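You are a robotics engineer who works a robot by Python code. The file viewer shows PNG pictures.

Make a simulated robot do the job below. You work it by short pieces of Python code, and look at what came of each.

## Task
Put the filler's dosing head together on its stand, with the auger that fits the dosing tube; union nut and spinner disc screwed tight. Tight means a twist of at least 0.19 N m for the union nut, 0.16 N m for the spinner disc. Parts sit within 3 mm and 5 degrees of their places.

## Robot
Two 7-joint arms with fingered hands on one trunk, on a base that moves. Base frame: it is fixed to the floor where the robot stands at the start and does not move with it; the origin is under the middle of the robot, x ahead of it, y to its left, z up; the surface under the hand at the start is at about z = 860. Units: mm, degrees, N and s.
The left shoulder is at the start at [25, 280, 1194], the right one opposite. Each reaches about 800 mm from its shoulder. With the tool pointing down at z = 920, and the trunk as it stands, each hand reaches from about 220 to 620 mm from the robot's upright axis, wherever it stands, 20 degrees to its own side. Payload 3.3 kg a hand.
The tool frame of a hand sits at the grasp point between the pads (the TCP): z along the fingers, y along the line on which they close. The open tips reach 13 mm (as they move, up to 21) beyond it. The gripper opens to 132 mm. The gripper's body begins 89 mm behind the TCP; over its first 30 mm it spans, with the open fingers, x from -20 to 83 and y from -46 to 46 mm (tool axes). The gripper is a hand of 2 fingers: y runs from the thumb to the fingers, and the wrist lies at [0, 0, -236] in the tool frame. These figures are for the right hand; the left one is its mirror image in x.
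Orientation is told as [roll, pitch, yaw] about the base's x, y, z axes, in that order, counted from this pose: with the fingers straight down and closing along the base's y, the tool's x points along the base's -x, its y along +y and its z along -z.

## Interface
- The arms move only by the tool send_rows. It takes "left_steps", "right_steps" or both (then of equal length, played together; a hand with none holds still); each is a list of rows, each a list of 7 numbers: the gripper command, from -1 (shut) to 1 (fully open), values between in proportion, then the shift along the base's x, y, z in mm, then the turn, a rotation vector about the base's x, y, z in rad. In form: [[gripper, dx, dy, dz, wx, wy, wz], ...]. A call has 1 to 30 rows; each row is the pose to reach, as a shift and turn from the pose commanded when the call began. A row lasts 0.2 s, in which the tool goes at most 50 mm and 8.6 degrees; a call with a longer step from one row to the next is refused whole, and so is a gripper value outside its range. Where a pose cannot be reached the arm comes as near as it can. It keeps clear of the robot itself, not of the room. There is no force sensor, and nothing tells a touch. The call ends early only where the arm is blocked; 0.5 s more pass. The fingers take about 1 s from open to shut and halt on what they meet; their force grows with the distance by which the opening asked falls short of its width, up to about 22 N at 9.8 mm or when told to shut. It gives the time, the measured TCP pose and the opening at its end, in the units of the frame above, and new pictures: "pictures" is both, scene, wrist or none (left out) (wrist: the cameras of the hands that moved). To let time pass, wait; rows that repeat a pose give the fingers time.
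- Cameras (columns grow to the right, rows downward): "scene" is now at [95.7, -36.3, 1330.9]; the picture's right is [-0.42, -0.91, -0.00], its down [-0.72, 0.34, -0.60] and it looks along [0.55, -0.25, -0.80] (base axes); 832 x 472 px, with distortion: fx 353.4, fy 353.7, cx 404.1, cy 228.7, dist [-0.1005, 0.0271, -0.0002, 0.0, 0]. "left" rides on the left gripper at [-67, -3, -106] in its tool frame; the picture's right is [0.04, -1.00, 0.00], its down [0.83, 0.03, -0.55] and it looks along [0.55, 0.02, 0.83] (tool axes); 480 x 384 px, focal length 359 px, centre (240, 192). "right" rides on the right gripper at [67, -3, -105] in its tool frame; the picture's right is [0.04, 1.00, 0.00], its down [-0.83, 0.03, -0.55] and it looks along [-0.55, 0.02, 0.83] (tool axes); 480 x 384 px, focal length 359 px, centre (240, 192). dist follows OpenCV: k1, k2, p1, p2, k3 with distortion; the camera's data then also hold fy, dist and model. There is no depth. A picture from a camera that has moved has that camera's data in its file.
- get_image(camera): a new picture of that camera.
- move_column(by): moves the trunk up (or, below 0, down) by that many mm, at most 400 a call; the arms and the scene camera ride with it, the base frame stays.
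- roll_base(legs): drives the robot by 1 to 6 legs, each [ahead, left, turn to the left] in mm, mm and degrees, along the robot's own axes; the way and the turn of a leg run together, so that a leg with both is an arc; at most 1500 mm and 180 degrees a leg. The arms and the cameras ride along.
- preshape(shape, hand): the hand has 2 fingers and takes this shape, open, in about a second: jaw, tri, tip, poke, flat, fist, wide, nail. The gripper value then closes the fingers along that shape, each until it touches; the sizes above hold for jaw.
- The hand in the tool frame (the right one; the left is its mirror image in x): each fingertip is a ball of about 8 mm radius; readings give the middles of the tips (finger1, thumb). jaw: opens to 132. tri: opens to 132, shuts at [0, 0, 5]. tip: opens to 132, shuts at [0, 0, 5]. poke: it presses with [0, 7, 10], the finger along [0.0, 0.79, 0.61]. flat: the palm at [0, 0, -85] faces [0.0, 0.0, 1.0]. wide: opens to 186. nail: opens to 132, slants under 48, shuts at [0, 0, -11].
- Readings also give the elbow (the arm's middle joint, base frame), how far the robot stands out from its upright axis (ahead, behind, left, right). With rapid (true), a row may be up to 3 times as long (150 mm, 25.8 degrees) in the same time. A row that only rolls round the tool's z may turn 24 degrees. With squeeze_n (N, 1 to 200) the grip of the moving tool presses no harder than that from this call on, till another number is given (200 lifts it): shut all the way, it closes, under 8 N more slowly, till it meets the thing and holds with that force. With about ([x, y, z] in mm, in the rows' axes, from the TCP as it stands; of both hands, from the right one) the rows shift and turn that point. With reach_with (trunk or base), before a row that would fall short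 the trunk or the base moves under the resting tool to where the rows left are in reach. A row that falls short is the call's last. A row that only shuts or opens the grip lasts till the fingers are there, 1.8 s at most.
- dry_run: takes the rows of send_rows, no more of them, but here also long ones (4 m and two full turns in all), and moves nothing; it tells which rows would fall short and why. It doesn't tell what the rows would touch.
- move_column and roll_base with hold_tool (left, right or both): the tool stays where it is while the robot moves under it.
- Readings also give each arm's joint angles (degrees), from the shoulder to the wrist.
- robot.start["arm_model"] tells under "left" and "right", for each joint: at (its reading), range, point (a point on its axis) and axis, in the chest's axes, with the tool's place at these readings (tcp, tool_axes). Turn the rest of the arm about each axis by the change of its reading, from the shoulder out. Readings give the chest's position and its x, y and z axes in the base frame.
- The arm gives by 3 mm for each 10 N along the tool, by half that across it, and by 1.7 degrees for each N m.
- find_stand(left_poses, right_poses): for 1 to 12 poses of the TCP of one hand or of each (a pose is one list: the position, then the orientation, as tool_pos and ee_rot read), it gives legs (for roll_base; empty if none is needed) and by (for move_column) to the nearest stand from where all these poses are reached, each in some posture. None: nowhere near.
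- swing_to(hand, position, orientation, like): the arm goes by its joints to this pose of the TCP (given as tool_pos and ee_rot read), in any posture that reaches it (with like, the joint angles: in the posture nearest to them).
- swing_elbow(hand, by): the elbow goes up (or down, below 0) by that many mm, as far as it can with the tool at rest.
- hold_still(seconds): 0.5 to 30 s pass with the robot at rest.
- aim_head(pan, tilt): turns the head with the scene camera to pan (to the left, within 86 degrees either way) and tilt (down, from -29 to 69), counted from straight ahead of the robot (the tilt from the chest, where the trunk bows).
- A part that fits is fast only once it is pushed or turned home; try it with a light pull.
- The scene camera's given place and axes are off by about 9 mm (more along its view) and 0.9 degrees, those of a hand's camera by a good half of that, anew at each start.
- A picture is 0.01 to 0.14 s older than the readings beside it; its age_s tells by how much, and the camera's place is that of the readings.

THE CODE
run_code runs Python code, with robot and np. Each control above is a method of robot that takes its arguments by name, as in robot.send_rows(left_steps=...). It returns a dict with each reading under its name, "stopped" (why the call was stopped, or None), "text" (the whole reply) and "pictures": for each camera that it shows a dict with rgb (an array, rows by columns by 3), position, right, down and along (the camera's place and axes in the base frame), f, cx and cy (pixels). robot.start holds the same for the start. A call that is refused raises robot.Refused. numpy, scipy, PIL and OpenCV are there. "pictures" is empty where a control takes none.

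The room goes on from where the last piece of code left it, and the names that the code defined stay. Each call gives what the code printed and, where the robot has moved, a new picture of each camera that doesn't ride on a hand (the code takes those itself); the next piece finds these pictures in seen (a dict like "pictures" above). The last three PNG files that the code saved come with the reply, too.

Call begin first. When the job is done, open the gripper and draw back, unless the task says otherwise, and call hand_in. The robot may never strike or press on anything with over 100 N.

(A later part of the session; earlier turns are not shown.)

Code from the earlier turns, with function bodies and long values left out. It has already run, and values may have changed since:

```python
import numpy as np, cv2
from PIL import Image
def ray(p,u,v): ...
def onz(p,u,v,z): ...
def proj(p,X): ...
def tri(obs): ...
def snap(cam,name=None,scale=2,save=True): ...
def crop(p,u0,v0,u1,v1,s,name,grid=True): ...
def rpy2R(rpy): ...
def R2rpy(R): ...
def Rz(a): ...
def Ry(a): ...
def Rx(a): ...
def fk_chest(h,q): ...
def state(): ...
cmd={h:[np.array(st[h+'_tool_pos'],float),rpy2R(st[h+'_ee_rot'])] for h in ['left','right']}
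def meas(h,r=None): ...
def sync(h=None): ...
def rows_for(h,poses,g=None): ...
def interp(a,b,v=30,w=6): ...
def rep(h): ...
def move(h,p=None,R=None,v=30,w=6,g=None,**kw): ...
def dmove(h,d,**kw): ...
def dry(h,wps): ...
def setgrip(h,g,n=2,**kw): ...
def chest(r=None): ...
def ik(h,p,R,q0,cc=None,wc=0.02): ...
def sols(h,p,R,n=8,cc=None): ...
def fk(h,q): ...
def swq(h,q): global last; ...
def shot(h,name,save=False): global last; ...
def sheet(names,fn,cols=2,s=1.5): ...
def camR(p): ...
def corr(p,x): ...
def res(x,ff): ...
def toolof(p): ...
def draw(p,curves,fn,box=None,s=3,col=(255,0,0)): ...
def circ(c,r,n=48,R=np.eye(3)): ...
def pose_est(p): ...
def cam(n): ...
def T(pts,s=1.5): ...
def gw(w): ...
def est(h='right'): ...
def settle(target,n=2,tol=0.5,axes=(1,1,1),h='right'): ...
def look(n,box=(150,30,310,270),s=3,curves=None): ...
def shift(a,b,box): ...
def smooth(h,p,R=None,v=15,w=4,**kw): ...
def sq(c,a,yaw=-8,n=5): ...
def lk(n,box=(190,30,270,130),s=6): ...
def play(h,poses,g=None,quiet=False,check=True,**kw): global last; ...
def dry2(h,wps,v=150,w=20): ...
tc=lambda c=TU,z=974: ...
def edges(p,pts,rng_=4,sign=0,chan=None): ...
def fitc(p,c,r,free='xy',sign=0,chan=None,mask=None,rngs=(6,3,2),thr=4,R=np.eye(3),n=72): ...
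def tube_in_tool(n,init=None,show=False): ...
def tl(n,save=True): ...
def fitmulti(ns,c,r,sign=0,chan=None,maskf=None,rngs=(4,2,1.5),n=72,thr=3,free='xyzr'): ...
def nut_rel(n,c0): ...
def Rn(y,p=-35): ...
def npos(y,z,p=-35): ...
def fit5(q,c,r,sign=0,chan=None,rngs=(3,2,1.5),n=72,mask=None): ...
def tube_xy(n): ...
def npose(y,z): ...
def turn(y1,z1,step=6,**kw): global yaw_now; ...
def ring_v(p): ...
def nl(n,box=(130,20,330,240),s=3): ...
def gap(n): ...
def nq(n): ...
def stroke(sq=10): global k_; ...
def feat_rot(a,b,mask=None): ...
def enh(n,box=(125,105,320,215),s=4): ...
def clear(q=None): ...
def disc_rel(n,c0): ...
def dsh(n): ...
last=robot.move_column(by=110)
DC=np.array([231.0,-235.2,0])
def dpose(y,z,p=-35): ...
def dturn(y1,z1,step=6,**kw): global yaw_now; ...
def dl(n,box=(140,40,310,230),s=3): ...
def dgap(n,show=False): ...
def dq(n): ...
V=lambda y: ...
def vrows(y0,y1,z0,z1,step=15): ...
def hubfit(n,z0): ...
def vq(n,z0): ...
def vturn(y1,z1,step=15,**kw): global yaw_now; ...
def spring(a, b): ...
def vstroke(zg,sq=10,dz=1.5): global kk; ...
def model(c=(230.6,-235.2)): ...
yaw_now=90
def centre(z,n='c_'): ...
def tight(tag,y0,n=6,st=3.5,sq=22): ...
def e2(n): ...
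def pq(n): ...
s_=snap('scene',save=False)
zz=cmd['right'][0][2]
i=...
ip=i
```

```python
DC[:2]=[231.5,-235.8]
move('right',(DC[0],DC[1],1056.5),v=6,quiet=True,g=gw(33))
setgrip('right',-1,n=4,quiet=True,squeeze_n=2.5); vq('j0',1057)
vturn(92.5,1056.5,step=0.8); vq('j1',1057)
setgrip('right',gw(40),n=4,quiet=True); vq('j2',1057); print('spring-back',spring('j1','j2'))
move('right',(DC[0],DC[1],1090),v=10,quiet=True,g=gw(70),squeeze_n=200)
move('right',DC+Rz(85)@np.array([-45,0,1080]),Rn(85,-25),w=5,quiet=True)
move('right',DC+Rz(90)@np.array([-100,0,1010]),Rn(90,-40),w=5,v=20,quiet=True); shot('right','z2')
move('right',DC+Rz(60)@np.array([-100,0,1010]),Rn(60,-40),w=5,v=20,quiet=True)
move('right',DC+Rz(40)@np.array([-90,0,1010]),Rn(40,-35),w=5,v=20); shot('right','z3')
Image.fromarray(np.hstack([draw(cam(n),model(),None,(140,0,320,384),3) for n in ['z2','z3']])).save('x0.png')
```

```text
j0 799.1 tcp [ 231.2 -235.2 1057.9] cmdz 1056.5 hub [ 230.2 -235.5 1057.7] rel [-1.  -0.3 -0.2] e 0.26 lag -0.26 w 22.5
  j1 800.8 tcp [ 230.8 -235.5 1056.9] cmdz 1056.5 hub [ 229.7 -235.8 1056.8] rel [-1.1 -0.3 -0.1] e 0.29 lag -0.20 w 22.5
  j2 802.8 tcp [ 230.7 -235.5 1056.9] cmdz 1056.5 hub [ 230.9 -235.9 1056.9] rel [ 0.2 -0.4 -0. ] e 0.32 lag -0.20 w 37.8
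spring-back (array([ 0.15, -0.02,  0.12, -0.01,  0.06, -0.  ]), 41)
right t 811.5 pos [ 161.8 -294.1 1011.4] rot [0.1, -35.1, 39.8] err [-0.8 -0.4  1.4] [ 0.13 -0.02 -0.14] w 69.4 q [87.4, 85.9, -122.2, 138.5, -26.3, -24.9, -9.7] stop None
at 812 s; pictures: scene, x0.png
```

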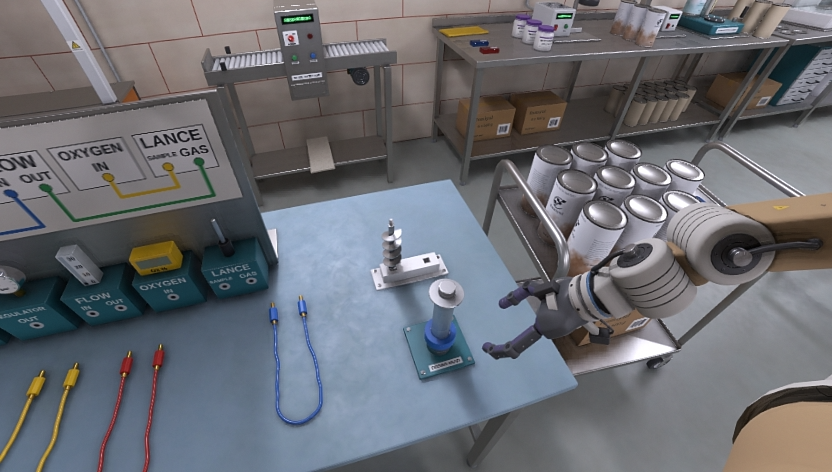

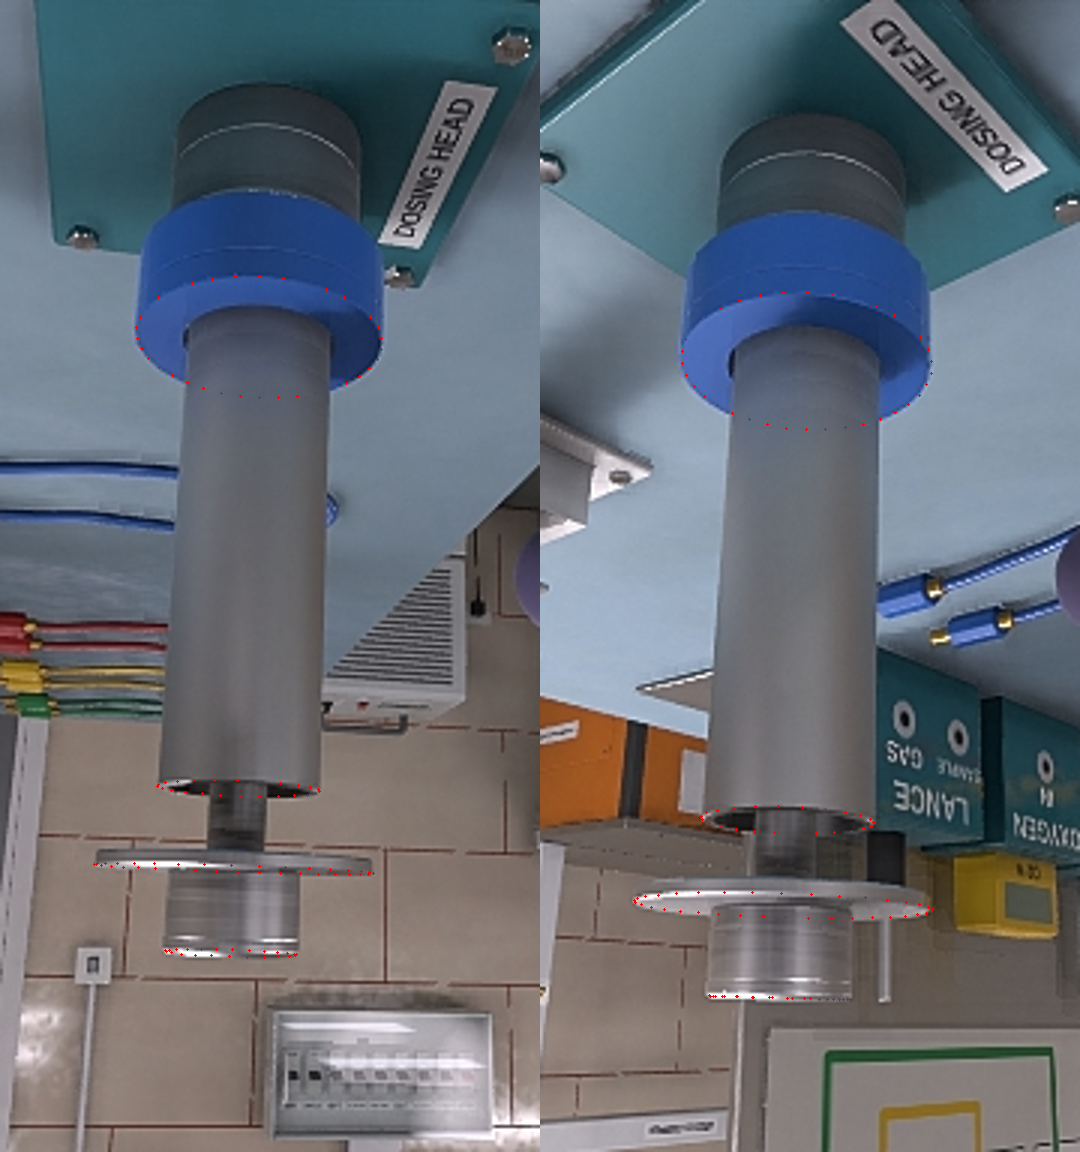

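```python
move('right',DC+Rz(65)@np.array([-130,0,1060]),Rn(65,-30),w=5,v=20,quiet=True)
move('right',(210,-420,1220),Rn(50,-15),w=5,v=30,g=1.0)
last=robot.hold_still(seconds=2); print(last['left_tool_pos'],last['left_gripper_width'],last['right_tool_pos'],last['right_gripper_width'])
last=robot.aim_head(pan=-10,tilt=48)
snap('scene','final')
```

```text
right t 815.8 pos [ 208.1 -417.6 1222.4] rot [-0.1, -15.2, 50.2] err [-1.9  2.4  2.4] [ 0.09 -0.2   0.17] w 131.9 q [151.3, 67.9, -130.8, 108.8, -84.9, 28.0, -12.1] stop None
[179.3, 321.5, 1297.3] 131.9 [208.2, -417.6, 1222.4] 131.9
at 819 s; pictures: scene, final.png
```

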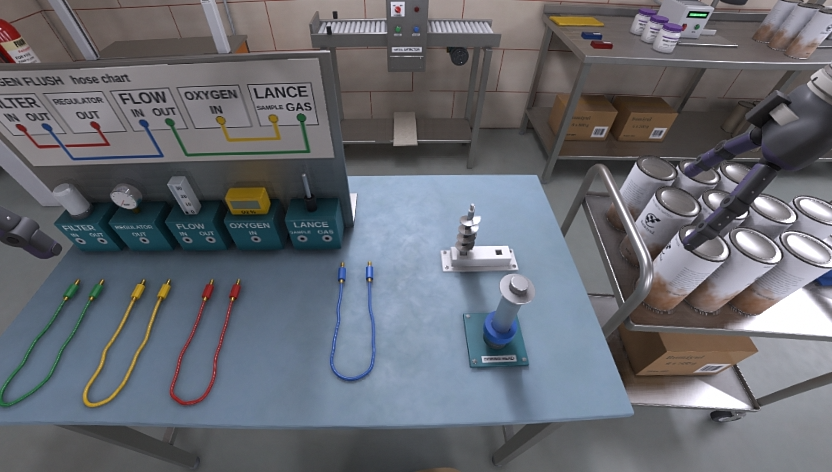

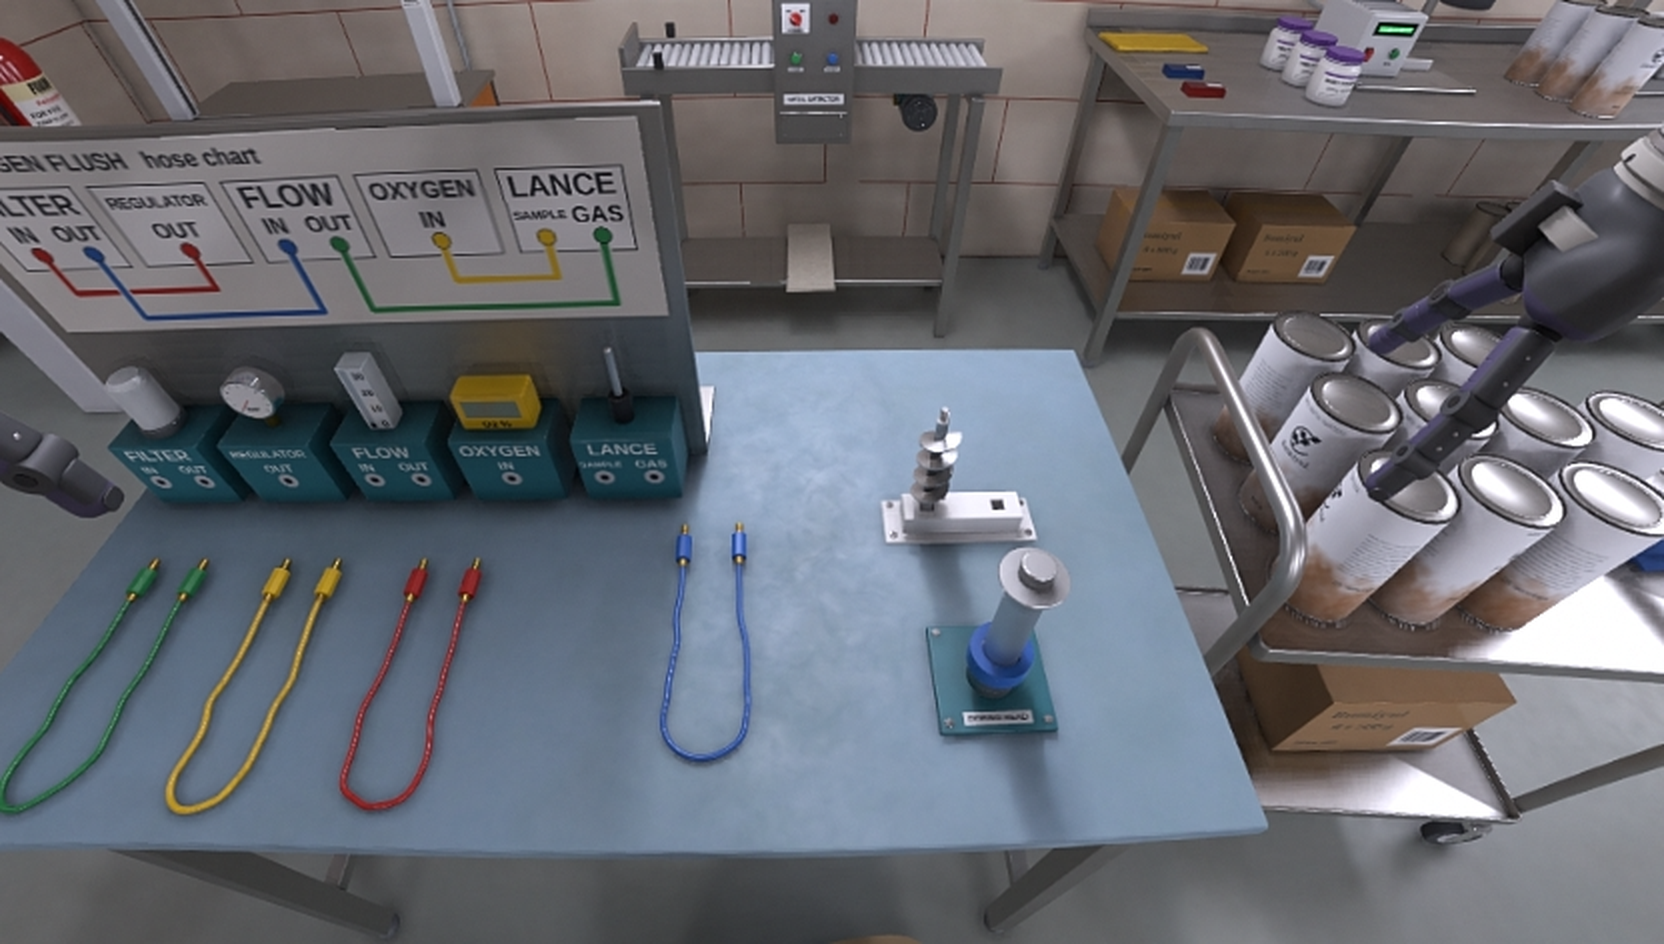

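Request:
hand_in()

```text
Handed in.
```

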